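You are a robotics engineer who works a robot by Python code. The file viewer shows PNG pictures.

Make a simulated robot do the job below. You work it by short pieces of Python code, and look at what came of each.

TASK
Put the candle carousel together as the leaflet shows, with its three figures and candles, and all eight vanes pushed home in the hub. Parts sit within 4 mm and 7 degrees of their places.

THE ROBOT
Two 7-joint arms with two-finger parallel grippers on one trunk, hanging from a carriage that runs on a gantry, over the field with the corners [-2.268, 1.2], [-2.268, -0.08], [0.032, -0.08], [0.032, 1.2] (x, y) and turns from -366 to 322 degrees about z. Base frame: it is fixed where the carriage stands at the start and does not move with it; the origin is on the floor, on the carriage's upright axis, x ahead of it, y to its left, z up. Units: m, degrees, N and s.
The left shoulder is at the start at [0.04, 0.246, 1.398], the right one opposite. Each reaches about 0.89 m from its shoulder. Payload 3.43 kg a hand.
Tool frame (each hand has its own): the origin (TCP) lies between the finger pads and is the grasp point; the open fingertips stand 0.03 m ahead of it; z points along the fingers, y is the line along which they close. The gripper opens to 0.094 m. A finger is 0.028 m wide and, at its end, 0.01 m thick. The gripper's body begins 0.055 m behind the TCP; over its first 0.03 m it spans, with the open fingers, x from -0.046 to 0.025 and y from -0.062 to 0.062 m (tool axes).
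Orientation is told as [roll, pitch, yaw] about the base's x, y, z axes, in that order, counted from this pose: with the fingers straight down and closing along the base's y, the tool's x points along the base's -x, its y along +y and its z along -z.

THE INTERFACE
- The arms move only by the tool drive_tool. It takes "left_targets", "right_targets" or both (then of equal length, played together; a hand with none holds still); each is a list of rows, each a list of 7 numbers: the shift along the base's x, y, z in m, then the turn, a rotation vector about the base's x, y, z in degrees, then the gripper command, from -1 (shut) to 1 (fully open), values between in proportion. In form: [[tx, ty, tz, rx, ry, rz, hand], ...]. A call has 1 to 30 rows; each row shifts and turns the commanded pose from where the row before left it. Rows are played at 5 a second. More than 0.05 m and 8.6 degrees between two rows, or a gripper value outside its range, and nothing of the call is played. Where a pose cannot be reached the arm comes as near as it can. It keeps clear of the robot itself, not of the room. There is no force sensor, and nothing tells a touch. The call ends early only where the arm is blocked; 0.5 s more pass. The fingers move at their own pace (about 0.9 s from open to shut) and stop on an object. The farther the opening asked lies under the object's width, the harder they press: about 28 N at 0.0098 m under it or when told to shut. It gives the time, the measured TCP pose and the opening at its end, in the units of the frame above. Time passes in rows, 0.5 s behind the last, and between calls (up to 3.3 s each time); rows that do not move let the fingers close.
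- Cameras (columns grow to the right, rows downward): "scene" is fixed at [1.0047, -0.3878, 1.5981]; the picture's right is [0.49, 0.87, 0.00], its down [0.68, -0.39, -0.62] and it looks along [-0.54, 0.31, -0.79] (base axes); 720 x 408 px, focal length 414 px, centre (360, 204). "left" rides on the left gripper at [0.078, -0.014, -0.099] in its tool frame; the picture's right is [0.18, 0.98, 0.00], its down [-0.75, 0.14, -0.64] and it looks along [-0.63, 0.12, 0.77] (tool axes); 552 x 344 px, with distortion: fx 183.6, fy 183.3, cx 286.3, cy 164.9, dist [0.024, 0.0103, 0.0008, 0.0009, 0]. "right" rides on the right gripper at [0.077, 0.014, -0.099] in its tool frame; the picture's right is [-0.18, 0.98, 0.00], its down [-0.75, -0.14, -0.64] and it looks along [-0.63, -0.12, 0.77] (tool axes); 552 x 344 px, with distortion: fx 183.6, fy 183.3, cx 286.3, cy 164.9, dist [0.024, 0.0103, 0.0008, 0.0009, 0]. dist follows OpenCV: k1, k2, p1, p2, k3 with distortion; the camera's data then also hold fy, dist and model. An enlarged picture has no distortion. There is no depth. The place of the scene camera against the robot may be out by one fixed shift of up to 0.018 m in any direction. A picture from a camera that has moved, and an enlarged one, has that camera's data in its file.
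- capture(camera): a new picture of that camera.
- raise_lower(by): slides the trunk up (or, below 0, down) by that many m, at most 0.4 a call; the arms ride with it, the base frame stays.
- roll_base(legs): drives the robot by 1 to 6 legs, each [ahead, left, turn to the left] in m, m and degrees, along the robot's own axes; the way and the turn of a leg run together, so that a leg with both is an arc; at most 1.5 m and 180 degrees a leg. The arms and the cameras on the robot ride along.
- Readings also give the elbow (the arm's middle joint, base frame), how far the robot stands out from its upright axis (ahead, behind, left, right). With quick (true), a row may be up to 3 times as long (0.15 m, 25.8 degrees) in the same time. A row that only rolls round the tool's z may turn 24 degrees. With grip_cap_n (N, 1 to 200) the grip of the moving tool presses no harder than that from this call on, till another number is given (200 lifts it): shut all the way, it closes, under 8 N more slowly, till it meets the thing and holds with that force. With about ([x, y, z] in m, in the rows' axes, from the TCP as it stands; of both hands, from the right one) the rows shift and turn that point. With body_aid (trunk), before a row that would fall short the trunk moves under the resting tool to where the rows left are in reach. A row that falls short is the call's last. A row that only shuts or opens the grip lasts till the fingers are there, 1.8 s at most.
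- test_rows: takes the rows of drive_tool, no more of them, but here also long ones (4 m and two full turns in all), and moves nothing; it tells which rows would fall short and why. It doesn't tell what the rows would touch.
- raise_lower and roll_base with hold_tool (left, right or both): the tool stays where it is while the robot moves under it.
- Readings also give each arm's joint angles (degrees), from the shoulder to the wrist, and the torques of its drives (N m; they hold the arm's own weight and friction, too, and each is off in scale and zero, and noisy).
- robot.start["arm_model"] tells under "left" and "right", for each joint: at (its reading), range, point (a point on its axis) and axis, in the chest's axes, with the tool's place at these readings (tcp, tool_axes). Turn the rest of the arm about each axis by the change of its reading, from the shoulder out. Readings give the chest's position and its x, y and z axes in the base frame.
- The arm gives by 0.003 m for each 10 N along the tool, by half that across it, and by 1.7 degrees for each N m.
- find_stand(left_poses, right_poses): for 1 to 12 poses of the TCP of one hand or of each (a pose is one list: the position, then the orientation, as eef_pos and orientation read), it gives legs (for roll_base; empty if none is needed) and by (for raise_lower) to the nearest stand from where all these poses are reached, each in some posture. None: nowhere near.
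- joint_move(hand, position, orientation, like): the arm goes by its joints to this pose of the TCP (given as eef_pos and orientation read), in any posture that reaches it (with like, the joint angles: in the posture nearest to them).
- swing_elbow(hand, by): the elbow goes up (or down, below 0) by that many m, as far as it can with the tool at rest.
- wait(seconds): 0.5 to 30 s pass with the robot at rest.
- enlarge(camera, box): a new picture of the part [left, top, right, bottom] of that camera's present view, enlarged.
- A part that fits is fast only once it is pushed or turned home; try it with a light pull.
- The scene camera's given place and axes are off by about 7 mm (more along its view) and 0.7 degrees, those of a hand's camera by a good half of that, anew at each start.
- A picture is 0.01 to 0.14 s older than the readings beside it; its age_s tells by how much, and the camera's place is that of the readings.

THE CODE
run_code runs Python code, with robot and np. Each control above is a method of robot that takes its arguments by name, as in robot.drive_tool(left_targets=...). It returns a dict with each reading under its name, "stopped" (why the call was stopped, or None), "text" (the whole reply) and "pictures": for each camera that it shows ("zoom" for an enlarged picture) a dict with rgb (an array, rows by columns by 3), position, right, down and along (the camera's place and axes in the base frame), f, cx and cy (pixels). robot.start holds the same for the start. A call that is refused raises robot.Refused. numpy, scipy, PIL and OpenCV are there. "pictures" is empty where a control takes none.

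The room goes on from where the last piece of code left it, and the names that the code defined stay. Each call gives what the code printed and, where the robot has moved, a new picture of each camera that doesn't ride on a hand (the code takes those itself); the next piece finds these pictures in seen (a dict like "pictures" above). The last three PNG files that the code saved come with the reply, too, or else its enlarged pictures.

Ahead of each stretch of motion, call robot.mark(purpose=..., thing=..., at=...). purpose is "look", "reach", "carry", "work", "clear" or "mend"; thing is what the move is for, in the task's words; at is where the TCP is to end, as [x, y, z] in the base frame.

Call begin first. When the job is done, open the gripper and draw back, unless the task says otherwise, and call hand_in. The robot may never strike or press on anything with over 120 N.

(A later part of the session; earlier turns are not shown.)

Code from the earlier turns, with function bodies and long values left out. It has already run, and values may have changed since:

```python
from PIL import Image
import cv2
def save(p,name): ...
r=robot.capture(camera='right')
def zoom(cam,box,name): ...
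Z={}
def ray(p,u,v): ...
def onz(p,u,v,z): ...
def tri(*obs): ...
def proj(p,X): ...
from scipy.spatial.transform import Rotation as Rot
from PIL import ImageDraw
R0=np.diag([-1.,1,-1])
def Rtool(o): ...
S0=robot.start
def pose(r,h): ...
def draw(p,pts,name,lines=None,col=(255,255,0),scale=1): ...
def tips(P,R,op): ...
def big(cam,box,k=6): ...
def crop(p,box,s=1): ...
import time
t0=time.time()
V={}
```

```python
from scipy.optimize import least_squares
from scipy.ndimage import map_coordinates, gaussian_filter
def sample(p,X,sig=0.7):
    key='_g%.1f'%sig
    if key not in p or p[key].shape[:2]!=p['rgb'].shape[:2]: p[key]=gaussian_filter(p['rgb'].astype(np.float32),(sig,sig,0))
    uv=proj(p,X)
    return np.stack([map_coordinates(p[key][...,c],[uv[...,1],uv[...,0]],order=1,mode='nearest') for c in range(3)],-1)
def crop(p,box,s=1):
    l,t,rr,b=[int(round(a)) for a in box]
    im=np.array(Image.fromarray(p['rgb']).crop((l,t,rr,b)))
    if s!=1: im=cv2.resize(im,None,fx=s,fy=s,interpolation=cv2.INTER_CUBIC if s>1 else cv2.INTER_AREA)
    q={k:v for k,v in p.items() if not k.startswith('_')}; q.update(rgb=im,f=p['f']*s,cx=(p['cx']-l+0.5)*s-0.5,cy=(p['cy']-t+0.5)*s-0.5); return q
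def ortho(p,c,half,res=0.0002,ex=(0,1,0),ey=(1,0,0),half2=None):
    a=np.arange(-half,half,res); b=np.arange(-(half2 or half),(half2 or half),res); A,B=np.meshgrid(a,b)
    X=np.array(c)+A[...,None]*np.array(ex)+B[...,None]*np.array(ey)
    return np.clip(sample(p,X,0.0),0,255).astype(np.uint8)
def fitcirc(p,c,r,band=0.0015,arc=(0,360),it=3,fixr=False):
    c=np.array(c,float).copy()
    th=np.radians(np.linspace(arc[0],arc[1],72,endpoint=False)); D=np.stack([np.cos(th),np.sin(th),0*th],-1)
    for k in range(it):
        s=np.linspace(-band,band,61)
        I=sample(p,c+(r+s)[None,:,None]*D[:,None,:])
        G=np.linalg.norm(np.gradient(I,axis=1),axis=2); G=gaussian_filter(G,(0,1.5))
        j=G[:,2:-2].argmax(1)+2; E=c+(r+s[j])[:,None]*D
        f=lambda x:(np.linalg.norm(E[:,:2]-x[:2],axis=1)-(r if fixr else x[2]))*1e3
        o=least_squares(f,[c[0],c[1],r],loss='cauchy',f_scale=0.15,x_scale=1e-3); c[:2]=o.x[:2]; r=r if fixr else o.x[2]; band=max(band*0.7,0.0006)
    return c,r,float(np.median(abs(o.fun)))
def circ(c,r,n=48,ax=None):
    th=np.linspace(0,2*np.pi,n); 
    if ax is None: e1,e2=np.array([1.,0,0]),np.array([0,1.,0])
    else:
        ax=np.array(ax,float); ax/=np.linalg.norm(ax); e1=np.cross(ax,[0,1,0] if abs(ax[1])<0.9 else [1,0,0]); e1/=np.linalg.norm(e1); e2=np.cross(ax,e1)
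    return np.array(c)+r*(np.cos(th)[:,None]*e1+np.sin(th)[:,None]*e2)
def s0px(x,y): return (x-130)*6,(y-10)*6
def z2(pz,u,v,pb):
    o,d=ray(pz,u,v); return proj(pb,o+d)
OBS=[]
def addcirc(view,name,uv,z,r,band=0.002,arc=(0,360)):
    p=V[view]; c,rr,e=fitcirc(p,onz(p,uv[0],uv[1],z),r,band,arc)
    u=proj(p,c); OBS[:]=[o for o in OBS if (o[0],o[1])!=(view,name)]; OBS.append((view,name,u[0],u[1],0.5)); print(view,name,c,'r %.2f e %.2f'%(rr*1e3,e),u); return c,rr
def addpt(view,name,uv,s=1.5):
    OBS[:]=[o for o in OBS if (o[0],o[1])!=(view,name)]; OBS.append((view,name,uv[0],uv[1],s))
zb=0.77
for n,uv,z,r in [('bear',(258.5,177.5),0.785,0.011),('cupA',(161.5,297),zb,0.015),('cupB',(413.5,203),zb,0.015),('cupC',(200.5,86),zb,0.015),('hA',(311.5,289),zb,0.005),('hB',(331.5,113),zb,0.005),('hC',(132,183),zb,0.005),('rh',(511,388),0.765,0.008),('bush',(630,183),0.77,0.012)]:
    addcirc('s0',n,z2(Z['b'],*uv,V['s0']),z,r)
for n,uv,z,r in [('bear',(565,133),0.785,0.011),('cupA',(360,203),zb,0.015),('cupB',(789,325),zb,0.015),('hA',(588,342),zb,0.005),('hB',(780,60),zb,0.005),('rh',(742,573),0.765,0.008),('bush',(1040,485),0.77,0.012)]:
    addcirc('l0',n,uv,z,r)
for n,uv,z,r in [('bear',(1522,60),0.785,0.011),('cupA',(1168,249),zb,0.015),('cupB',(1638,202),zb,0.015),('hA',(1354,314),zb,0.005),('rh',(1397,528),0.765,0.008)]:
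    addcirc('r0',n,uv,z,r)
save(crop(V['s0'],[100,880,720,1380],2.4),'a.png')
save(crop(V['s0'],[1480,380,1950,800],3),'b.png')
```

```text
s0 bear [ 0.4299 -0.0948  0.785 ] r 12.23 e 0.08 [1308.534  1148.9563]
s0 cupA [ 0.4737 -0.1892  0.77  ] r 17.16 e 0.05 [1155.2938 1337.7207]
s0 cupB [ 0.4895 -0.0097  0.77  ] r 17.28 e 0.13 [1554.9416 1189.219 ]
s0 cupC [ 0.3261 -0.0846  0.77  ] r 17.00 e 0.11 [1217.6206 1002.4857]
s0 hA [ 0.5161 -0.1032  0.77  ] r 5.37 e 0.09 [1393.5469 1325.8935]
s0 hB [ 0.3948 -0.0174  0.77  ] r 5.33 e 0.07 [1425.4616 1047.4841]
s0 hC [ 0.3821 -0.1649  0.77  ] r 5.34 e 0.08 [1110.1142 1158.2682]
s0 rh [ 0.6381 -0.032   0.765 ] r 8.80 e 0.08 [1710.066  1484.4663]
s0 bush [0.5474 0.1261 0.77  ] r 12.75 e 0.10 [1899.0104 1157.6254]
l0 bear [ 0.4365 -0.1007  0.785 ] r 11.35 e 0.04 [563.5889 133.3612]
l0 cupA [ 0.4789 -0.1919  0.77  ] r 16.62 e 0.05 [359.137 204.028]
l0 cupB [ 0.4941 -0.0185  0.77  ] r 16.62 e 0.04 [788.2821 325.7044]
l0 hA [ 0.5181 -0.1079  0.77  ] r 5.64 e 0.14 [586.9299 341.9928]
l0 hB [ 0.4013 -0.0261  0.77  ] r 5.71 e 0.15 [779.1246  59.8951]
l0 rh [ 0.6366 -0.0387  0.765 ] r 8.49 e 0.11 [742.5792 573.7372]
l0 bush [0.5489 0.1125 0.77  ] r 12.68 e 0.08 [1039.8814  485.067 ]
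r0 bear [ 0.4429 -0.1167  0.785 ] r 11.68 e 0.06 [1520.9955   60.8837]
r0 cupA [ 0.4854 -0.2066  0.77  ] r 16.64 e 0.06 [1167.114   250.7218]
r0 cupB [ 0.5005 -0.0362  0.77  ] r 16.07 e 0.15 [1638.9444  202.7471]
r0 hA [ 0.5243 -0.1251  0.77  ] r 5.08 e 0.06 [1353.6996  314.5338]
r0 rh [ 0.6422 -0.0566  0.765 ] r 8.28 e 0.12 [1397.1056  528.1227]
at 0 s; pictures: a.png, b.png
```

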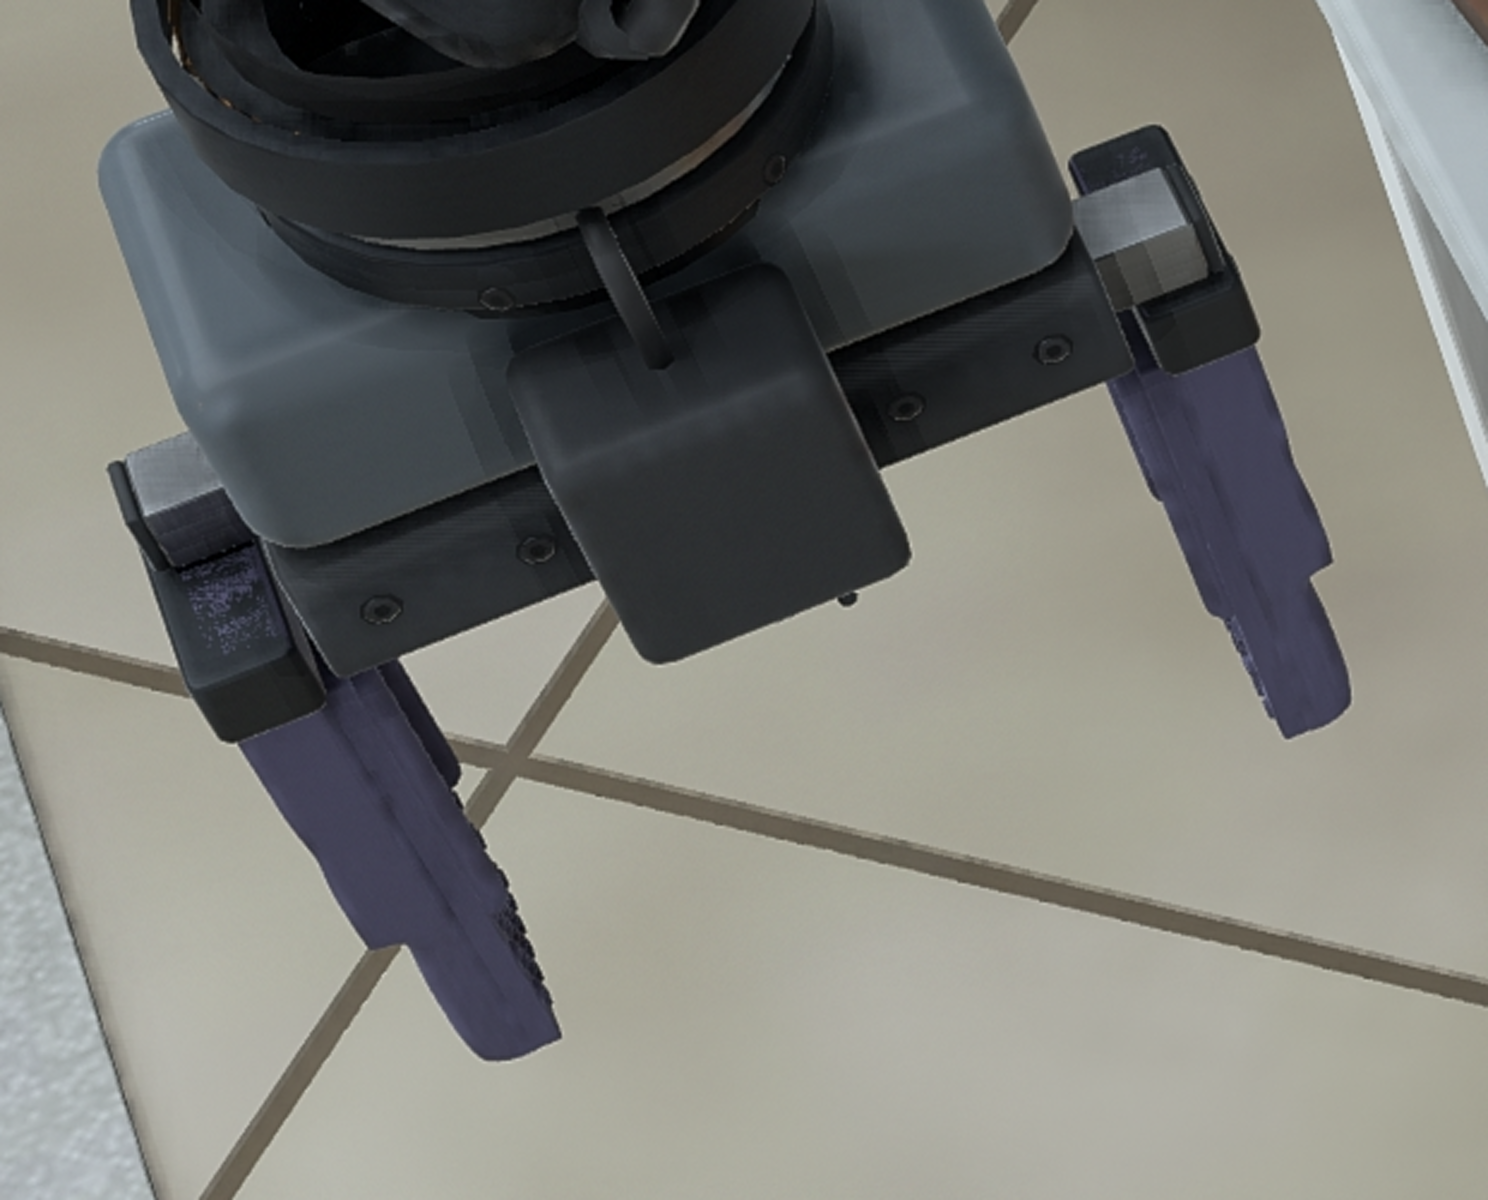

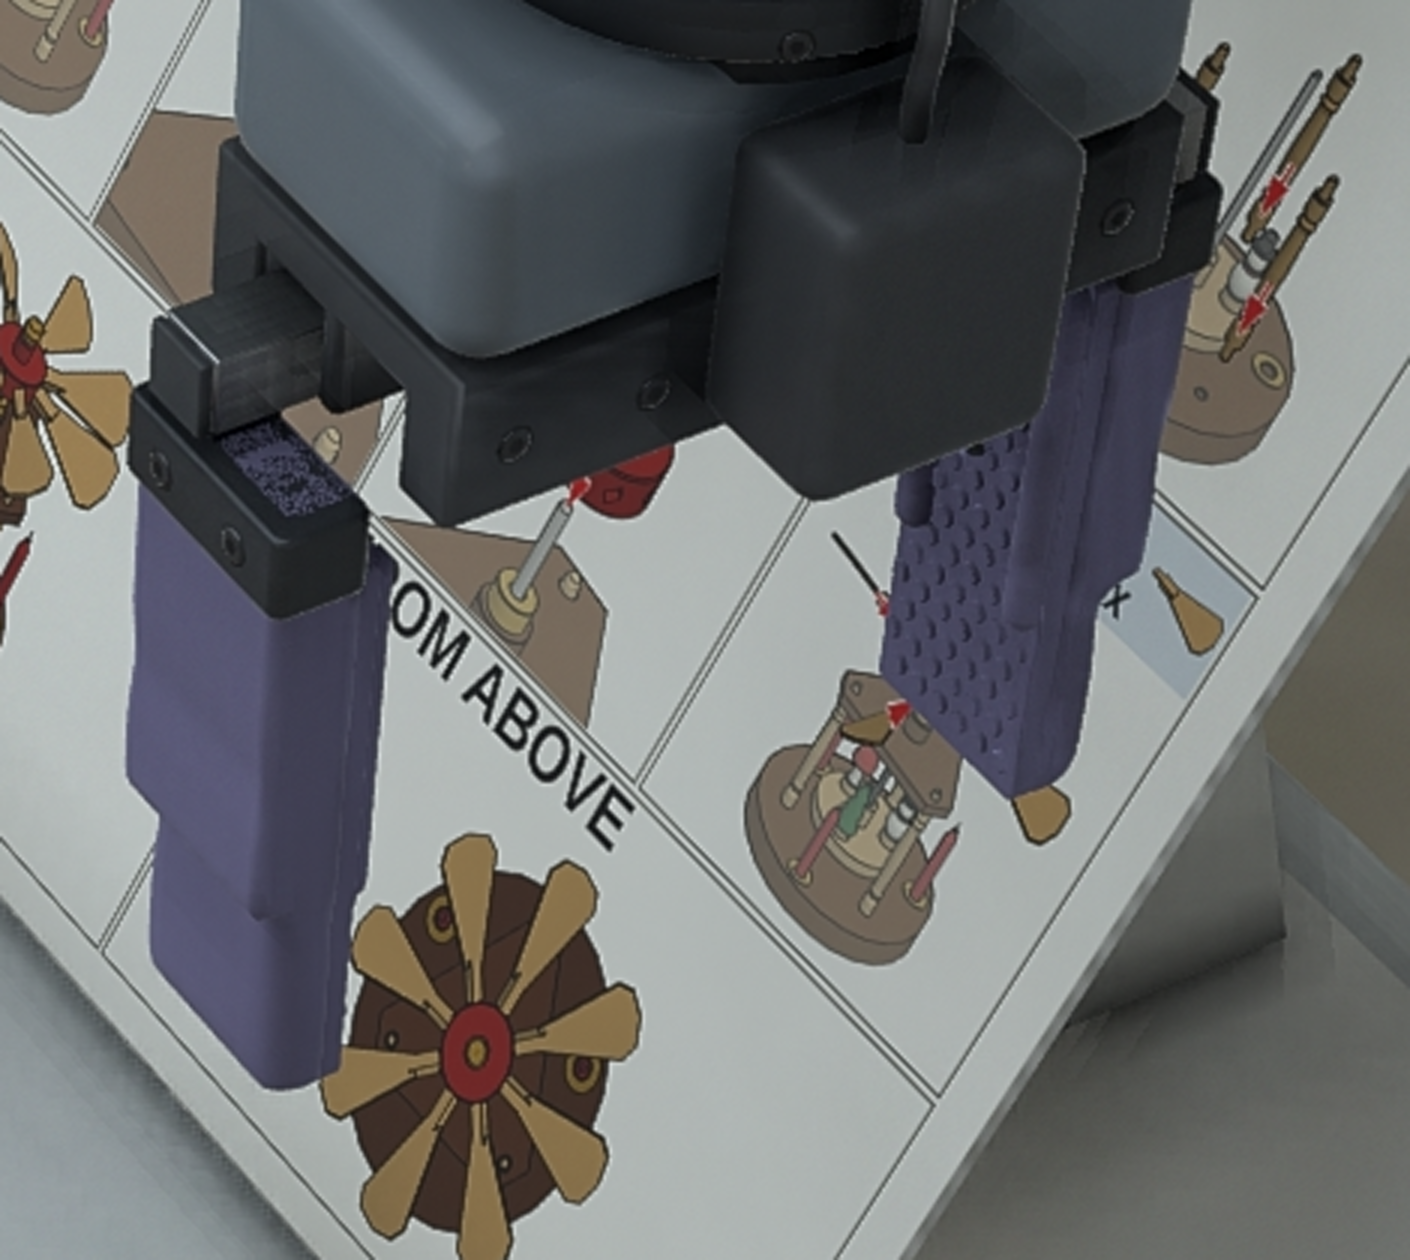

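```python
def uc(box,s,u,v): return ((u+0.5)/s-0.5+box[0],(v+0.5)/s-0.5+box[1])
for k in ('s0','l0','r0'):
    V[k]['rd']={h:pose(S0,h) for h in ('left','right')}; V[k]['op']={'left':0.094,'right':0.094}
    V[k]['st']={'left':'L0','right':'R0'}
def darkc(p,u,v,rad):
    g=p['rgb'].astype(float).mean(2); 
    for _ in range(4):
        x0,y0=int(round(u)),int(round(v)); Y,X=np.mgrid[y0-2*rad:y0+2*rad+1,x0-2*rad:x0+2*rad+1]
        w=g[Y,X]; m=np.hypot(X-u,Y-v)<rad; lo,hi=np.percentile(w[m],[10,90]); ww=np.clip((hi+lo)/2-w,0,None)*m
        u,v=(ww*X).sum()/ww.sum(),(ww*Y).sum()/ww.sum()
    return u,v
# tool points: 'T:hand:kind:sx:iy'
for i,uv in zip((-2,-1,1,2),[(501,772),(741,799),(1256,859),(1444,879)]): print(darkc(V['l0'],*uv,17)); addpt('l0','T:left:scr:1:%d'%i,uv,1.0)
for i,uv in zip((-2,-1,1,2),[(145,940),(324,919),(806,864),(1027,839)]): print(darkc(V['r0'],*uv,17)); addpt('r0','T:right:scr:1:%d'%i,uv,1.0)
for i,uv in zip((-2,-1,1,2),[(381,609),(536,549),(906,408),(1052,350)]): addpt('s0','T:right:scr:-1:%d'%i,uc((100,880),2.4,*uv),0.7)
for i,uv in zip((-2,-1,2),[(515,442),(653,393),(1116,216)]): addpt('s0','T:left:scr:-1:%d'%i,uc((1480,380),3,*uv),0.7)
addpt('s0','T:right:tip:-1:-1',uc((100,880),2.4,562,1038),1.5); addpt('s0','T:right:tip:-1:1',uc((100,880),2.4,1287,739),1.5)
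addpt('s0','T:left:tip:-1:1',uc((1480,380),3,1013,797),1.5); addpt('s0','T:left:tip:1:1',uc((1480,380),3,881,677),1.5)
addpt('l0','T:left:tip:1:-1',(707,406),3); addpt('l0','T:left:tip:1:1',(1204,494),3); addpt('l0','T:left:tip:-1:1',(1154,602),3)
addpt('r0','T:right:tip:1:-1',(383,531),3); addpt('r0','T:right:tip:-1:-1',(434,634),3); addpt('r0','T:right:tip:1:1',(866,446),3)
cb=(1180,1180)
for n,uv in [('nail0',(105,694)),('nail1',(1078,195)),('nail2',(338,1093)),('wick0',(184,546)),('wick1',(384,445)),('wick2',(576,349)),('rc0',(65,678)),('rc1',(1085,157)),('rc2',(441,1333)),('rc3',(1536,687))]: addpt('s0',n,uc(cb,1.4,*uv),1.0)
for n,uv in [('nail0',(386,499)),('nail1',(959,587)),('wick0',(328,625)),('rc0',(369,479)),('rc1',(980,575)),('nail3',(925,728))]: addpt('l0',n,uv,1.2)
for n,uv in [('wick0',(1139,690)),('wick1',(1271,673)),('wick2',(1407,655)),('nail3',(1549,647))]: addpt('r0',n,uv,1.2)

CAL={'scene':np.zeros(6),'left':np.zeros(6),'right':np.zeros(6)}
PAR={'scr':np.array([0.02,0.026,0.047,-0.062]),'tip':np.array([0.014,0,0.03]),'base':np.array([0.44,-0.105,0.76,-1.15,0.1,0.085,0.016])}
ST={}; PT={}
def rv(w): return Rot.from_rotvec(w).as_matrix()
def hand(p,h,st=None):
    P,R=p['rd'][h]; d=(st if st is not None else ST).get(p['st'][h],np.zeros(6)); return P+d[:3],rv(d[3:])@R
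def cor(p,cal=None,st=None):
    cal=cal or CAL; q=dict(p); c=cal[p['cam']]
    if 'raw' in p: pos,A=p['raw']
    else: pos,A=np.array(p['position']),np.stack([p['right'],p['down'],p['along']],1)
    q['raw']=(pos,A)
    U,_,Wt=np.linalg.svd(A); A=U@Wt
    pos2=pos+A@c[:3]; A2=A@rv(c[3:])
    if p['cam']!='scene':
        d=(st if st is not None else ST).get(p['st'][p['cam']],np.zeros(6)); P=p['rd'][p['cam']][0]; Q=rv(d[3:])
        pos2=P+d[:3]+Q@(pos2-P); A2=Q@A2
    q.update(position=pos2,right=A2[:,0],down=A2[:,1],along=A2[:,2]); return q
BN={'cupA':0,'hA':1,'cupB':2,'hB':3,'cupC':4,'hC':5}
def basept(n,b):
    if n=='bear': return np.array([b[0],b[1],b[2]+b[6]])
    i=BN[n]; a=b[3]+i*np.pi/3; r=b[4+i%2]; return np.array([b[0]+r*np.cos(a),b[1]+r*np.sin(a),b[2]+(0.0004 if i%2==0 else 0)])
SAMEZ=[['rc0','rc1','rc2','rc3','rh'],['nail0','nail1','nail2','nail3'],['wick0','wick1','wick2']]
def point(n,p,par,pt,st):
    if n.startswith('T:'):
        _,h,kind,sx,iy=n.split(':'); sx=int(sx); iy=int(iy); P,R=hand(p,h,st)
        if kind=='scr': s=par['scr']; t=[sx*s[0],np.sign(iy)*s[abs(iy)],s[3]]
        else: s=par['tip']; t=[sx*s[0],iy*(p['op'][h]/2+s[1]),s[2]]
        return P+R@np.array(t)
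    if n=='bear' or n in BN: return basept(n,par['base'])
    return pt[n]
SP,SR=0.0005,np.radians(0.1)
def BA(verbose=True,thr=2.5):
    names=sorted({o[1] for o in OBS if not o[1].startswith('T:') and o[1]!='bear' and o[1] not in BN})
    for n in names:
        if n not in PT:
            ob=[(cor(V[o[0]]),o[2],o[3]) for o in OBS if o[1]==n]
            PT[n]=onz(*ob[0],0) if n.startswith('fl') else (tri(*ob)[0] if len(ob)>1 else onz(*ob[0],0.76))
    sts=set()
    for o in OBS:
        p=V[o[0]]
        if p['cam']!='scene': sts.add(p['st'][p['cam']])
        if o[1].startswith('T:'): sts.add(p['st'][o[1].split(':')[1]])
    sts=sorted(sts)
    for s in sts: ST.setdefault(s,np.zeros(6))
    blocks=[(0,k,CAL[k]) for k in CAL]+[(1,k,PAR[k]) for k in PAR]+[(2,k,ST[k]) for k in sts]+[(3,k,PT[k]) for k in names]
    x0=np.concatenate([b[2] for b in blocks]); PT0={k:PT[k].copy() for k in names}
    def un(x):
        D=[{},{},{},{}];i=0
        for a,k,v in blocks: D[a][k]=x[i:i+len(v)]; i+=len(v)
        return D
    vs=sorted({o[0] for o in OBS})
    def f(x):
        cal,par,st,pt=un(x); C={v:cor(V[v],cal,st) for v in vs}; r=[]
        for v,n,u,w,s in OBS: r.append((proj(C[v],point(n,V[v],par,pt,st))-(u,w))/s)
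        r.append(cal['scene']/([0.012]*3+[np.radians(0.6)]*3))
        for h in ('left','right'): r.append(cal[h]/([0.003]*3+[np.radians(0.4)]*3))
        for k in sts: r.append(st[k]/([SP]*3+[SR]*3))
        r.append((par['tip']-[0.014,0,0.03])/[0.0007,0.001,0.0005])
        for g in SAMEZ:
            zz=np.array([pt[k][2] for k in g if k in pt]); 
            if len(zz): r.append((zz-zz.mean())/0.0001)
        for k in names:
            r.append((pt[k]-PT0[k])/0.3)
            if k.startswith('fl'): r.append([pt[k][2]/0.001])
        return np.concatenate(r)
    o=least_squares(f,x0,x_scale=1e-3,loss='soft_l1',f_scale=2.0,max_nfev=40)
    cal,par,st,pt=un(o.x); CAL.update(cal);PAR.update(par);ST.update(st);PT.update(pt)
    sd=un(np.sqrt(np.diag(np.linalg.inv(o.jac.T@o.jac))))
    if verbose:
        print('cost',o.cost,len(o.fun),len(x0))
        for k in CAL: print(k,CAL[k][:3]*1e3,np.degrees(CAL[k][3:]),'sd',(sd[0][k][:3]*1e3).round(2),np.degrees(sd[0][k][3:]).round(2))
        for k in PAR: print(k,PAR[k],'sd',sd[1][k])
        for k in sts: print(k,(ST[k][:3]*1e3).round(2),np.degrees(ST[k][3:]).round(2))
        for i,ob in enumerate(OBS):
            e=o.fun[2*i:2*i+2]
            if np.linalg.norm(e)>thr: print('  res',ob[:2],(e*ob[4]).round(1))
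BA()
for k in PT: print(k,PT[k])
```

```text
(np.float64(500.4587297505786), np.float64(769.118453758464))
(np.float64(740.6931506849317), np.float64(796.2497476568133))
(np.float64(1258.4894763714756), np.float64(854.5058716741363))
(np.float64(1446.0591889754883), np.float64(877.220998531571))
(np.float64(148.11304848361294), np.float64(939.8490928060056))
(np.float64(328.76277754836246), np.float64(920.780137225628))
(np.float64(805.9049524155905), np.float64(861.2890828635509))
(np.float64(1026.8303427959295), np.float64(835.9971880021426))
cost 31.217501753547694 216 83
scene [5.3343 6.0827 9.6817] [-0.4373 -0.341   0.0556] sd [1.44 1.49 1.5 ] [0.1  0.09 0.07]
left [-0.5465  5.1913  1.5293] [-0.1991 -0.0466  0.137 ] sd [0.16 0.45 0.66] [0.14 0.1  0.07]
right [ 3.9532 -1.1801 -1.5552] [0.1242 0.5807 0.4502] sd [0.15 0.44 0.66] [0.13 0.09 0.07]
scr [ 0.0243  0.0216  0.0394 -0.0642] sd [0.0004 0.0001 0.0001 0.0007]
tip [0.0136 0.001  0.03  ] sd [0.0002 0.0002 0.0005]
base [ 0.4431 -0.1025  0.7661 -1.1375  0.1021  0.0839  0.0157] sd [0.0007 0.0005 0.001  0.0015 0.0002 0.0002 0.0002]
L0 [-0.02 -0.01  0.17] [-0.03 -0.03 -0.03]
R0 [ 0.01  0.01 -0.15] [-0.06 -0.03  0.01]
bush [0.5586 0.1145 0.7665]
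nail0 [ 0.6324 -0.2281  0.7631]
nail1 [0.6325 0.0852 0.7631]
nail2 [ 0.7525 -0.228   0.7631]
nail3 [0.7525 0.085  0.7631]
rc0 [ 0.6226 -0.2347  0.7615]
rc1 [0.6224 0.0958 0.7616]
rc2 [ 0.8121 -0.2352  0.7615]
rc3 [0.813  0.0946 0.7615]
rh [ 0.6474 -0.0399  0.7615]
wick0 [ 0.6472 -0.2102  0.8499]
wick1 [ 0.6472 -0.1549  0.8499]
wick2 [ 0.6473 -0.0998  0.8499]
at 0 s; pictures: none, as the robot has not moved
```

```python
def zat(p,u,v,xy):
    o,d=ray(p,u,v); t=((np.array(xy[:2])-o[:2])@d[:2])/(d[:2]@d[:2]); X=o+t*d; return X[2],np.cross(d[:2]/np.linalg.norm(d[:2]),X[:2]-np.array(xy[:2]))*1e3
s=cor(V['s0']); l0=cor(V['l0']); r0=cor(V['r0'])
A=lambda u,v: uc((1180,1180),1.4,u,v); B=lambda u,v: uc((560,440),1.8,u,v)
print('table',zat(s,*A(441,1360),PT['rc2']))
for n,uv,r in [('c0',(194,714),.0088),('c1',(379,617),.0088),('c2',(557,521),.0088),('shafthole',(1007,546),.0055)]:
    print(n,onz(s,*A(*uv),0.7615))
print('shaft top',zat(s,*A(1162,71),onz(s,*A(1007,546),0.7615)))
print('pillar tops',tri((s,*A(596,507)),(r0,1342,862)),tri((s,*A(856,372)),(r0,1517,842)))
for uv in [(320,648),(596,507),(856,372)]: print([onz(s,*A(*uv),z) for z in (0.895,0.9)])
def side(p,c,w,z0,z1,res=0.0002,grid=0.01):
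    # view rectified on the plane through the upright axis at c that faces the camera; shows true heights of points on the axis
    d=np.array(c[:2])-p['position'][:2]; d/=np.linalg.norm(d); e=np.array([d[1],-d[0],0])
    a=np.arange(-w,w,res); b=np.arange(z1,z0,-res); Aa,Bb=np.meshgrid(a,b)
    X=np.array([c[0],c[1],0])+Aa[...,None]*e+Bb[...,None]*np.array([0,0,1.])
    im=Image.fromarray(np.clip(sample(p,X,0.0),0,255).astype(np.uint8)); dr=ImageDraw.Draw(im)
    for z in np.arange(np.ceil(z0/grid)*grid,z1,grid):
        y=(z1-z)/res; dr.line([0,y,12,y],fill=(255,255,0)); dr.line([w/res-3,y,w/res+3,y],fill=(0,255,255)); dr.text((14,y-5),'%.0f'%(z*1e3),fill=(255,255,0))
    for x in np.arange(-0.05,0.051,0.005): dr.line([(x+w)/res,0,(x+w)/res,10],fill=(255,255,0))
    print('elev',np.degrees(np.arctan2(p['position'][2]-(z0+z1)/2,np.linalg.norm(np.array(c[:2])-p['position'][:2]))).round(1))
    return np.array(im)
def savea(a,name): Image.fromarray(a).save(name)
savea(np.hstack([side(s,c,0.025,0.73,0.99) for c in [(0.6472,-0.2102),(0.6472,-0.1549),onz(s,*A(1007,546),0.7615),onz(s,*A(320,648),0.897),onz(s,*A(856,372),0.897)]]),'a.png')
savea(ortho(s,(0.42,-0.05,0.742),0.26,0.0004,half2=0.45),'b.png')
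```

```text
table (np.float64(0.7408026137776148), np.float64(-0.6541099441939915))
c0 [ 0.6481 -0.2104  0.7615]
c1 [ 0.6479 -0.155   0.7615]
c2 [ 0.647  -0.0992  0.7615]
shafthole [0.7125 0.0006 0.7615]
shaft top (np.float64(0.9754568841787842), np.float64(0.6675954938379262))
pillar tops (array([ 0.7115, -0.1397,  0.9069]), array([0.1177, 0.1177])) (array([ 0.7115, -0.0699,  0.9064]), array([0.1965, 0.1965]))
[array([ 0.7059, -0.2068,  0.895 ]), array([ 0.7081, -0.2081,  0.9   ])]
[array([ 0.7064, -0.1356,  0.895 ]), array([ 0.7086, -0.1374,  0.9   ])]
[array([ 0.7064, -0.0644,  0.895 ]), array([ 0.7086, -0.0667,  0.9   ])]
elev 61.3
elev 59.7
elev 56.4
elev 64.5
elev 59.0
at 0 s; pictures: a.png
```

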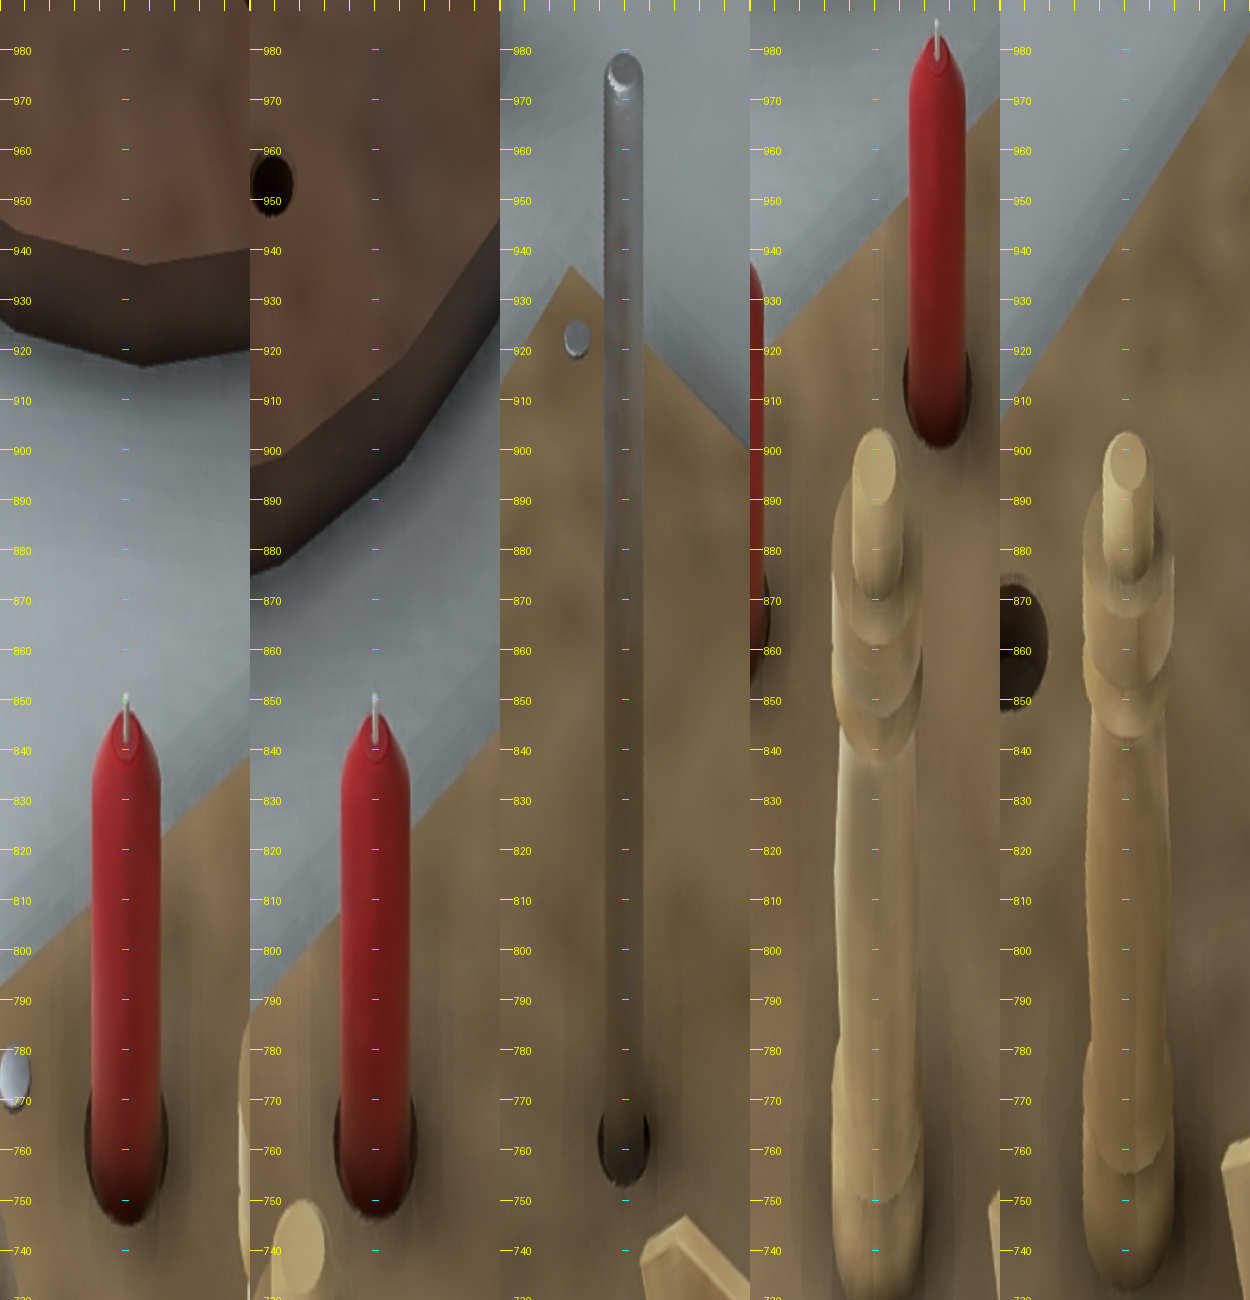

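```python
ZT=0.7413
def fc(n,uv,z,r,band=0.002,arc=(0,360),p=None):
    p=p or s; c,rr,e=fitcirc(p,onz(p,*uv,z),r,band,arc); print(n,c,'r %.2f e %.2f'%(rr*1e3,e)); return c
azs=lambda c: np.degrees(np.arctan2(s['position'][1]-c[1],s['position'][0]-c[0]))
tt=fc('tt top',B(1122,208),0.755,0.055,0.004)
tb=fc('tt bottom',B(1122,238),ZT,0.055,0.004,(-90,30))
print('tt boss',zat(s,*B(1116,143),tt))
for uv in [(1007,265),(1252,236),(1102,117)]: fc('tth',B(*uv),0.755,0.0105)
fc('boss',B(1116,143),0.78,0.0095,0.001); fc('bossh',B(1116,143),0.78,0.0045,0.001)
for uv in [(128,478),(659,436),(377,782)]: fc('roofh',B(*uv),0.7493,0.005)
print(zat(s,*B(302,829),onz(s,*B(310,853),ZT)),zat(s,*B(453,816),onz(s,*B(459,841),ZT)))
fc('roofboss',B(377,513),0.767,0.015); fc('roofbh',B(377,513),0.767,0.008)
hb=fc('hub bottom',B(1313,655),ZT,0.03,0.003,(-80,25)); ht=fc('hub top',B(1313,604),0.762,0.03,0.003,(-150,90))
figs=[fc('fig',B(*uv),ZT,0.0095,0.002,(azs((0.3,-0.2))-65,azs((0.3,-0.2))+65)) for uv in [(451,1055),(696,1000),(911,902)]]
savea(np.hstack([side(s,c,w,0.72,0.83,0.00015) for c,w in [(figs[0],0.02),(figs[1],0.02),(figs[2],0.02),(hb,0.037),(PT['bush'],0.02)]]),'a.png')
savea(ortho(s,(0.44,-0.05,ZT),0.26,0.0005,half2=0.45),'b.png')
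savea(np.hstack([side(s,c,w,0.69,0.83,0.00015) for c,w in [(tt,0.06),(PAR['base'],0.02)]]),'c.png')
```

```text
tt top [0.0485 0.0358 0.755 ] r 57.74 e 1.03
tt bottom [0.0576 0.0309 0.7413] r 39.03 e 0.75
tt boss (np.float64(0.7799621079336254), np.float64(-0.5495851142812075))
tth [ 0.0533 -0.0025  0.755 ] r 11.34 e 0.11
tth [0.0767 0.0644 0.755 ] r 11.34 e 0.08
tth [0.0071 0.0511 0.755 ] r 11.43 e 0.21
boss [0.0485 0.0361 0.78  ] r 10.85 e 0.15
bossh [0.0495 0.0361 0.78  ] r 4.14 e 0.13
roofh [ 0.0072 -0.2503  0.7493] r 5.46 e 0.11
roofh [ 0.0644 -0.1163  0.7493] r 5.53 e 0.13
roofh [ 0.1516 -0.2331  0.7493] r 5.72 e 0.15
(np.float64(0.7503211007516192), np.float64(0.15168173353619965)) (np.float64(0.750567334436977), np.float64(-0.1714172538568374))
roofboss [ 0.074  -0.1999  0.767 ] r 16.82 e 0.19
roofbh [ 0.0747 -0.1998  0.767 ] r 8.43 e 0.08
hub bottom [0.2234 0.0051 0.7413] r 34.85 e 0.06
hub top [0.2259 0.0039 0.762 ] r 34.81 e 0.06
fig [ 0.2411 -0.2481  0.7413] r 12.64 e 0.19
fig [ 0.2557 -0.1882  0.7413] r 11.04 e 0.16
fig [ 0.2524 -0.1275  0.7413] r 10.32 e 0.09
elev 46.3
elev 46.3
elev 45.6
elev 42.9
elev 50.5
elev 38.3
elev 52.7
at 0 s; pictures: a.png, b.png, c.png
```

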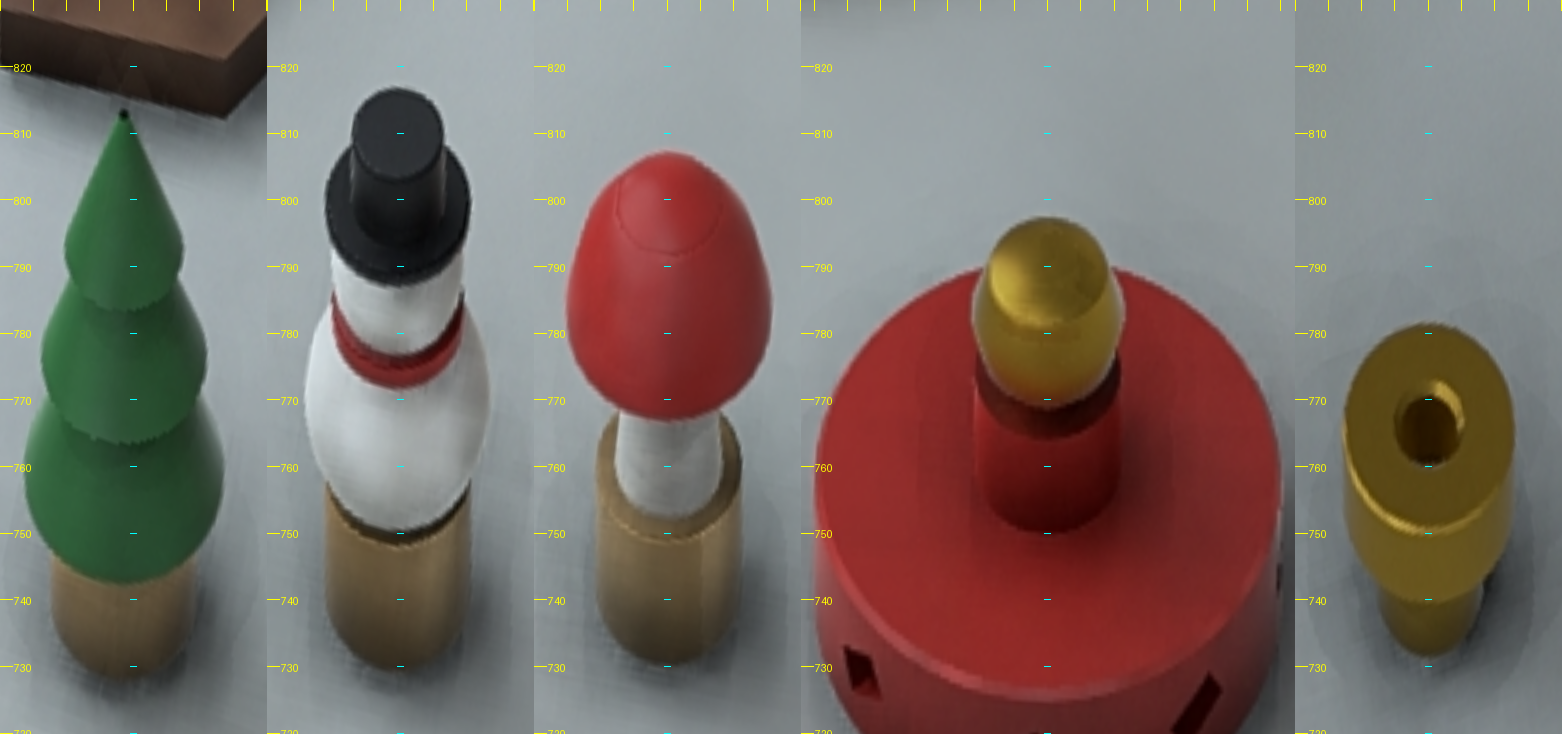

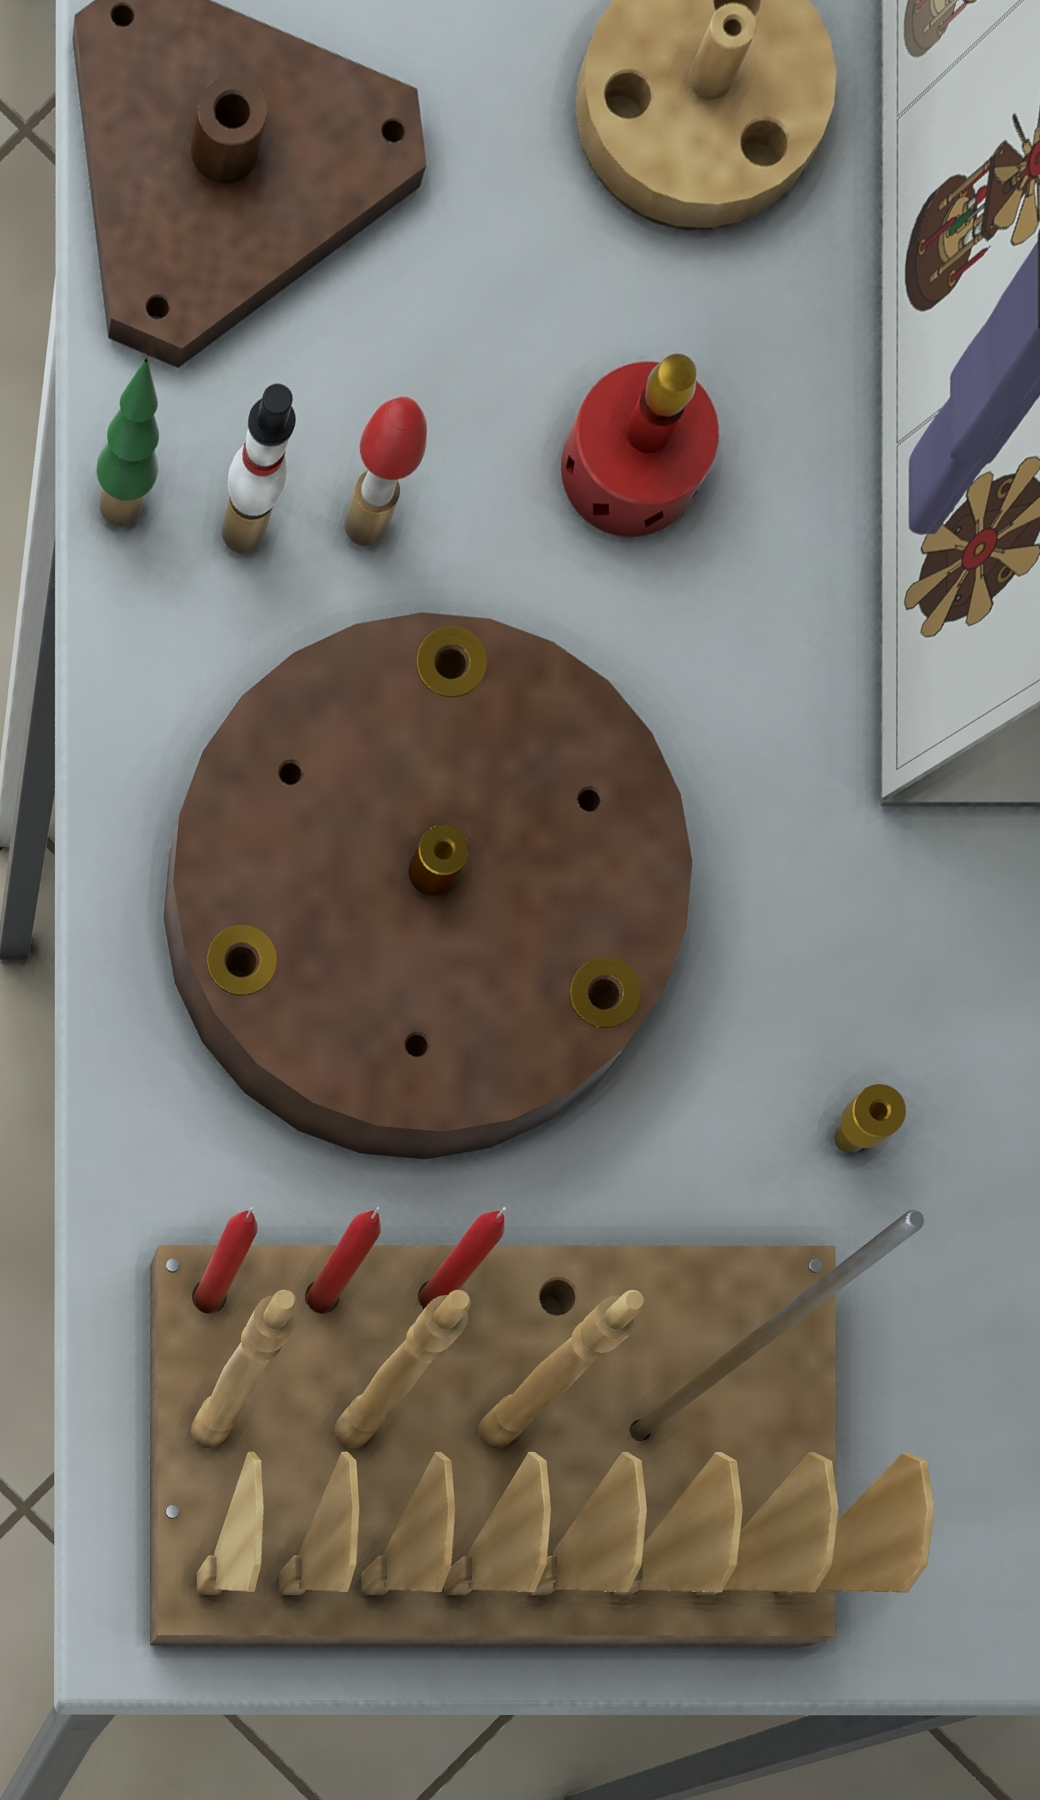

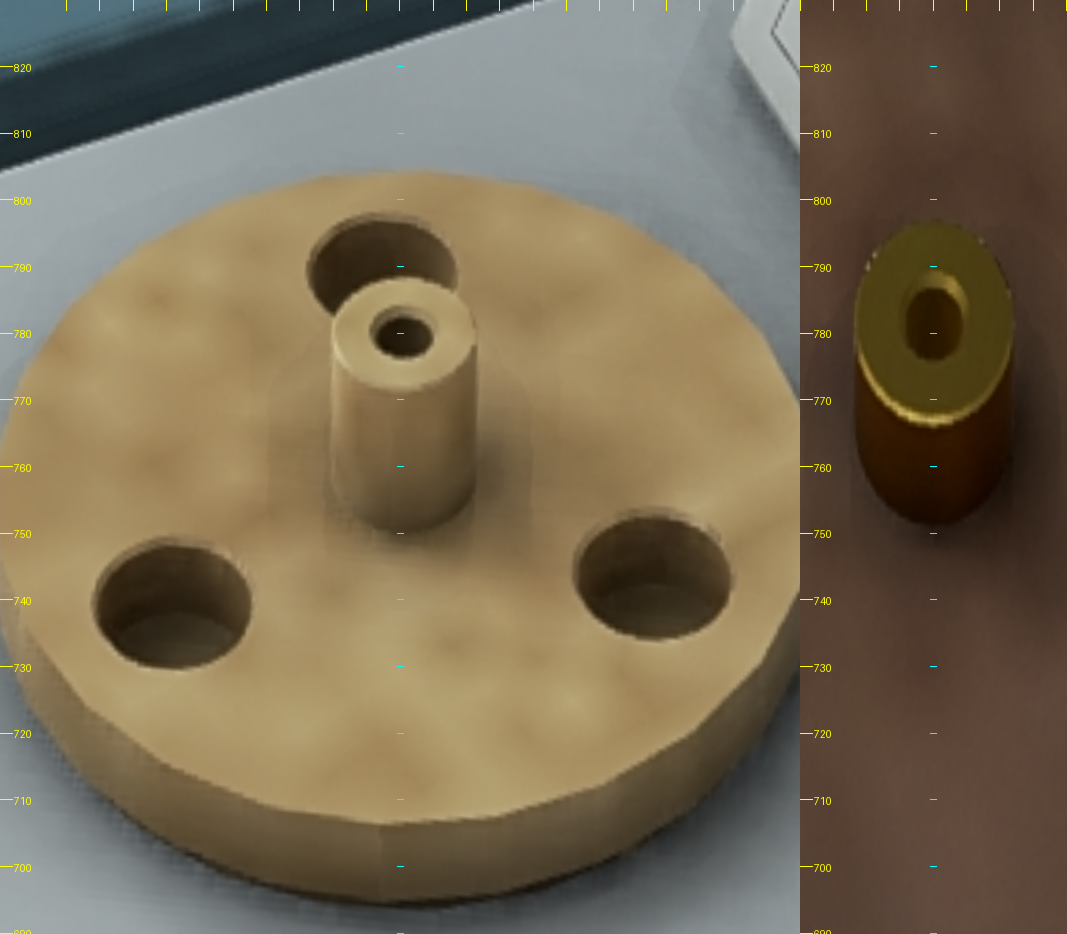

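```python
def onplane(p,u,v,P0,n):
    o,d=ray(p,u,v); n=np.array(n,float); return o+d*((np.array(P0)-o)@n)/(d@n)
for i,pts in [(7,[(1407,372),(1438,367),(1515,430),(1568,510),(1575,563)]),(0,[(409,920),(415,925),(480,1020),(538,1108),(551,1159),(497,1187),(459,1128),(467,1167),(473,1212),(446,1175),(505,1198)]),(2,[(716,750),(728,753),(795,830),(852,917),(867,974),(790,1016),(743,965),(757,1003),(757,1047),(729,1012)])]:
    y=-0.21+0.04*i-0.0015
    print(i,np.array([onplane(s,*A(*uv),(0,y,0),(0,1,0)) for uv in pts]))
C_=lambda u,v: uc((1250,0),1.4,u,v)
lb=onz(s,*C_(632,1300),ZT); print('leaflet',lb,onz(s,*C_(33,622),ZT),onplane(s,*C_(1158,474),lb,(1,0,0)),onz(s,*C_(1088,1103),ZT))
# hub side unrolled
th=np.radians(np.arange(-110,70,0.15)); zz=np.arange(0.765,0.735,-0.0000916)
TH,ZZ=np.meshgrid(th,zz); X=np.stack([hb[0]+0.035*np.cos(TH),hb[1]+0.035*np.sin(TH),ZZ],-1)
savea(np.clip(sample(s,X,0.0)*1.8,0,255).astype(np.uint8),'a.png')
savea(np.hstack([ortho(s,(0.779,y-0.0015,0.82),0.04,0.00015,ex=(1,0,0),ey=(0,0,-1),half2=0.075) for y in (-0.21,-0.13,0.07)]),'b.png')
save(crop(r0,[1150,600,1669,950],3),'c.png')
```

```text
7 [[0.7567 0.0685 0.8584]
 [0.7634 0.0685 0.8702]
 [0.7877 0.0685 0.8768]
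 [0.8082 0.0685 0.8708]
 [0.816  0.0685 0.8578]]
0 [[ 0.7539 -0.2115  0.8511]
 [ 0.7563 -0.2115  0.8535]
 [ 0.7833 -0.2115  0.8587]
 [ 0.8064 -0.2115  0.8616]
 [ 0.813  -0.2115  0.847 ]
 [ 0.7963 -0.2115  0.7857]
 [ 0.7797 -0.2115  0.7833]
 [ 0.7844 -0.2115  0.7685]
 [ 0.7886 -0.2115  0.7477]
 [ 0.7765 -0.2115  0.7425]
 [ 0.7997 -0.2115  0.787 ]]
2 [[ 0.7552 -0.1315  0.8556]
 [ 0.7591 -0.1315  0.8612]
 [ 0.784  -0.1315  0.8686]
 [ 0.8059 -0.1315  0.8666]
 [ 0.8145 -0.1315  0.8531]
 [ 0.7974 -0.1315  0.7899]
 [ 0.7792 -0.1315  0.7815]
 [ 0.7866 -0.1315  0.7738]
 [ 0.7903 -0.1315  0.7535]
 [ 0.7787 -0.1315  0.7502]]
leaflet [0.391  0.1314 0.7413] [-0.03    0.1309  0.7413] [0.391  0.2801 1.0041] [0.3922 0.3208 0.7413]
at 0 s; pictures: a.png, b.png, c.png
```

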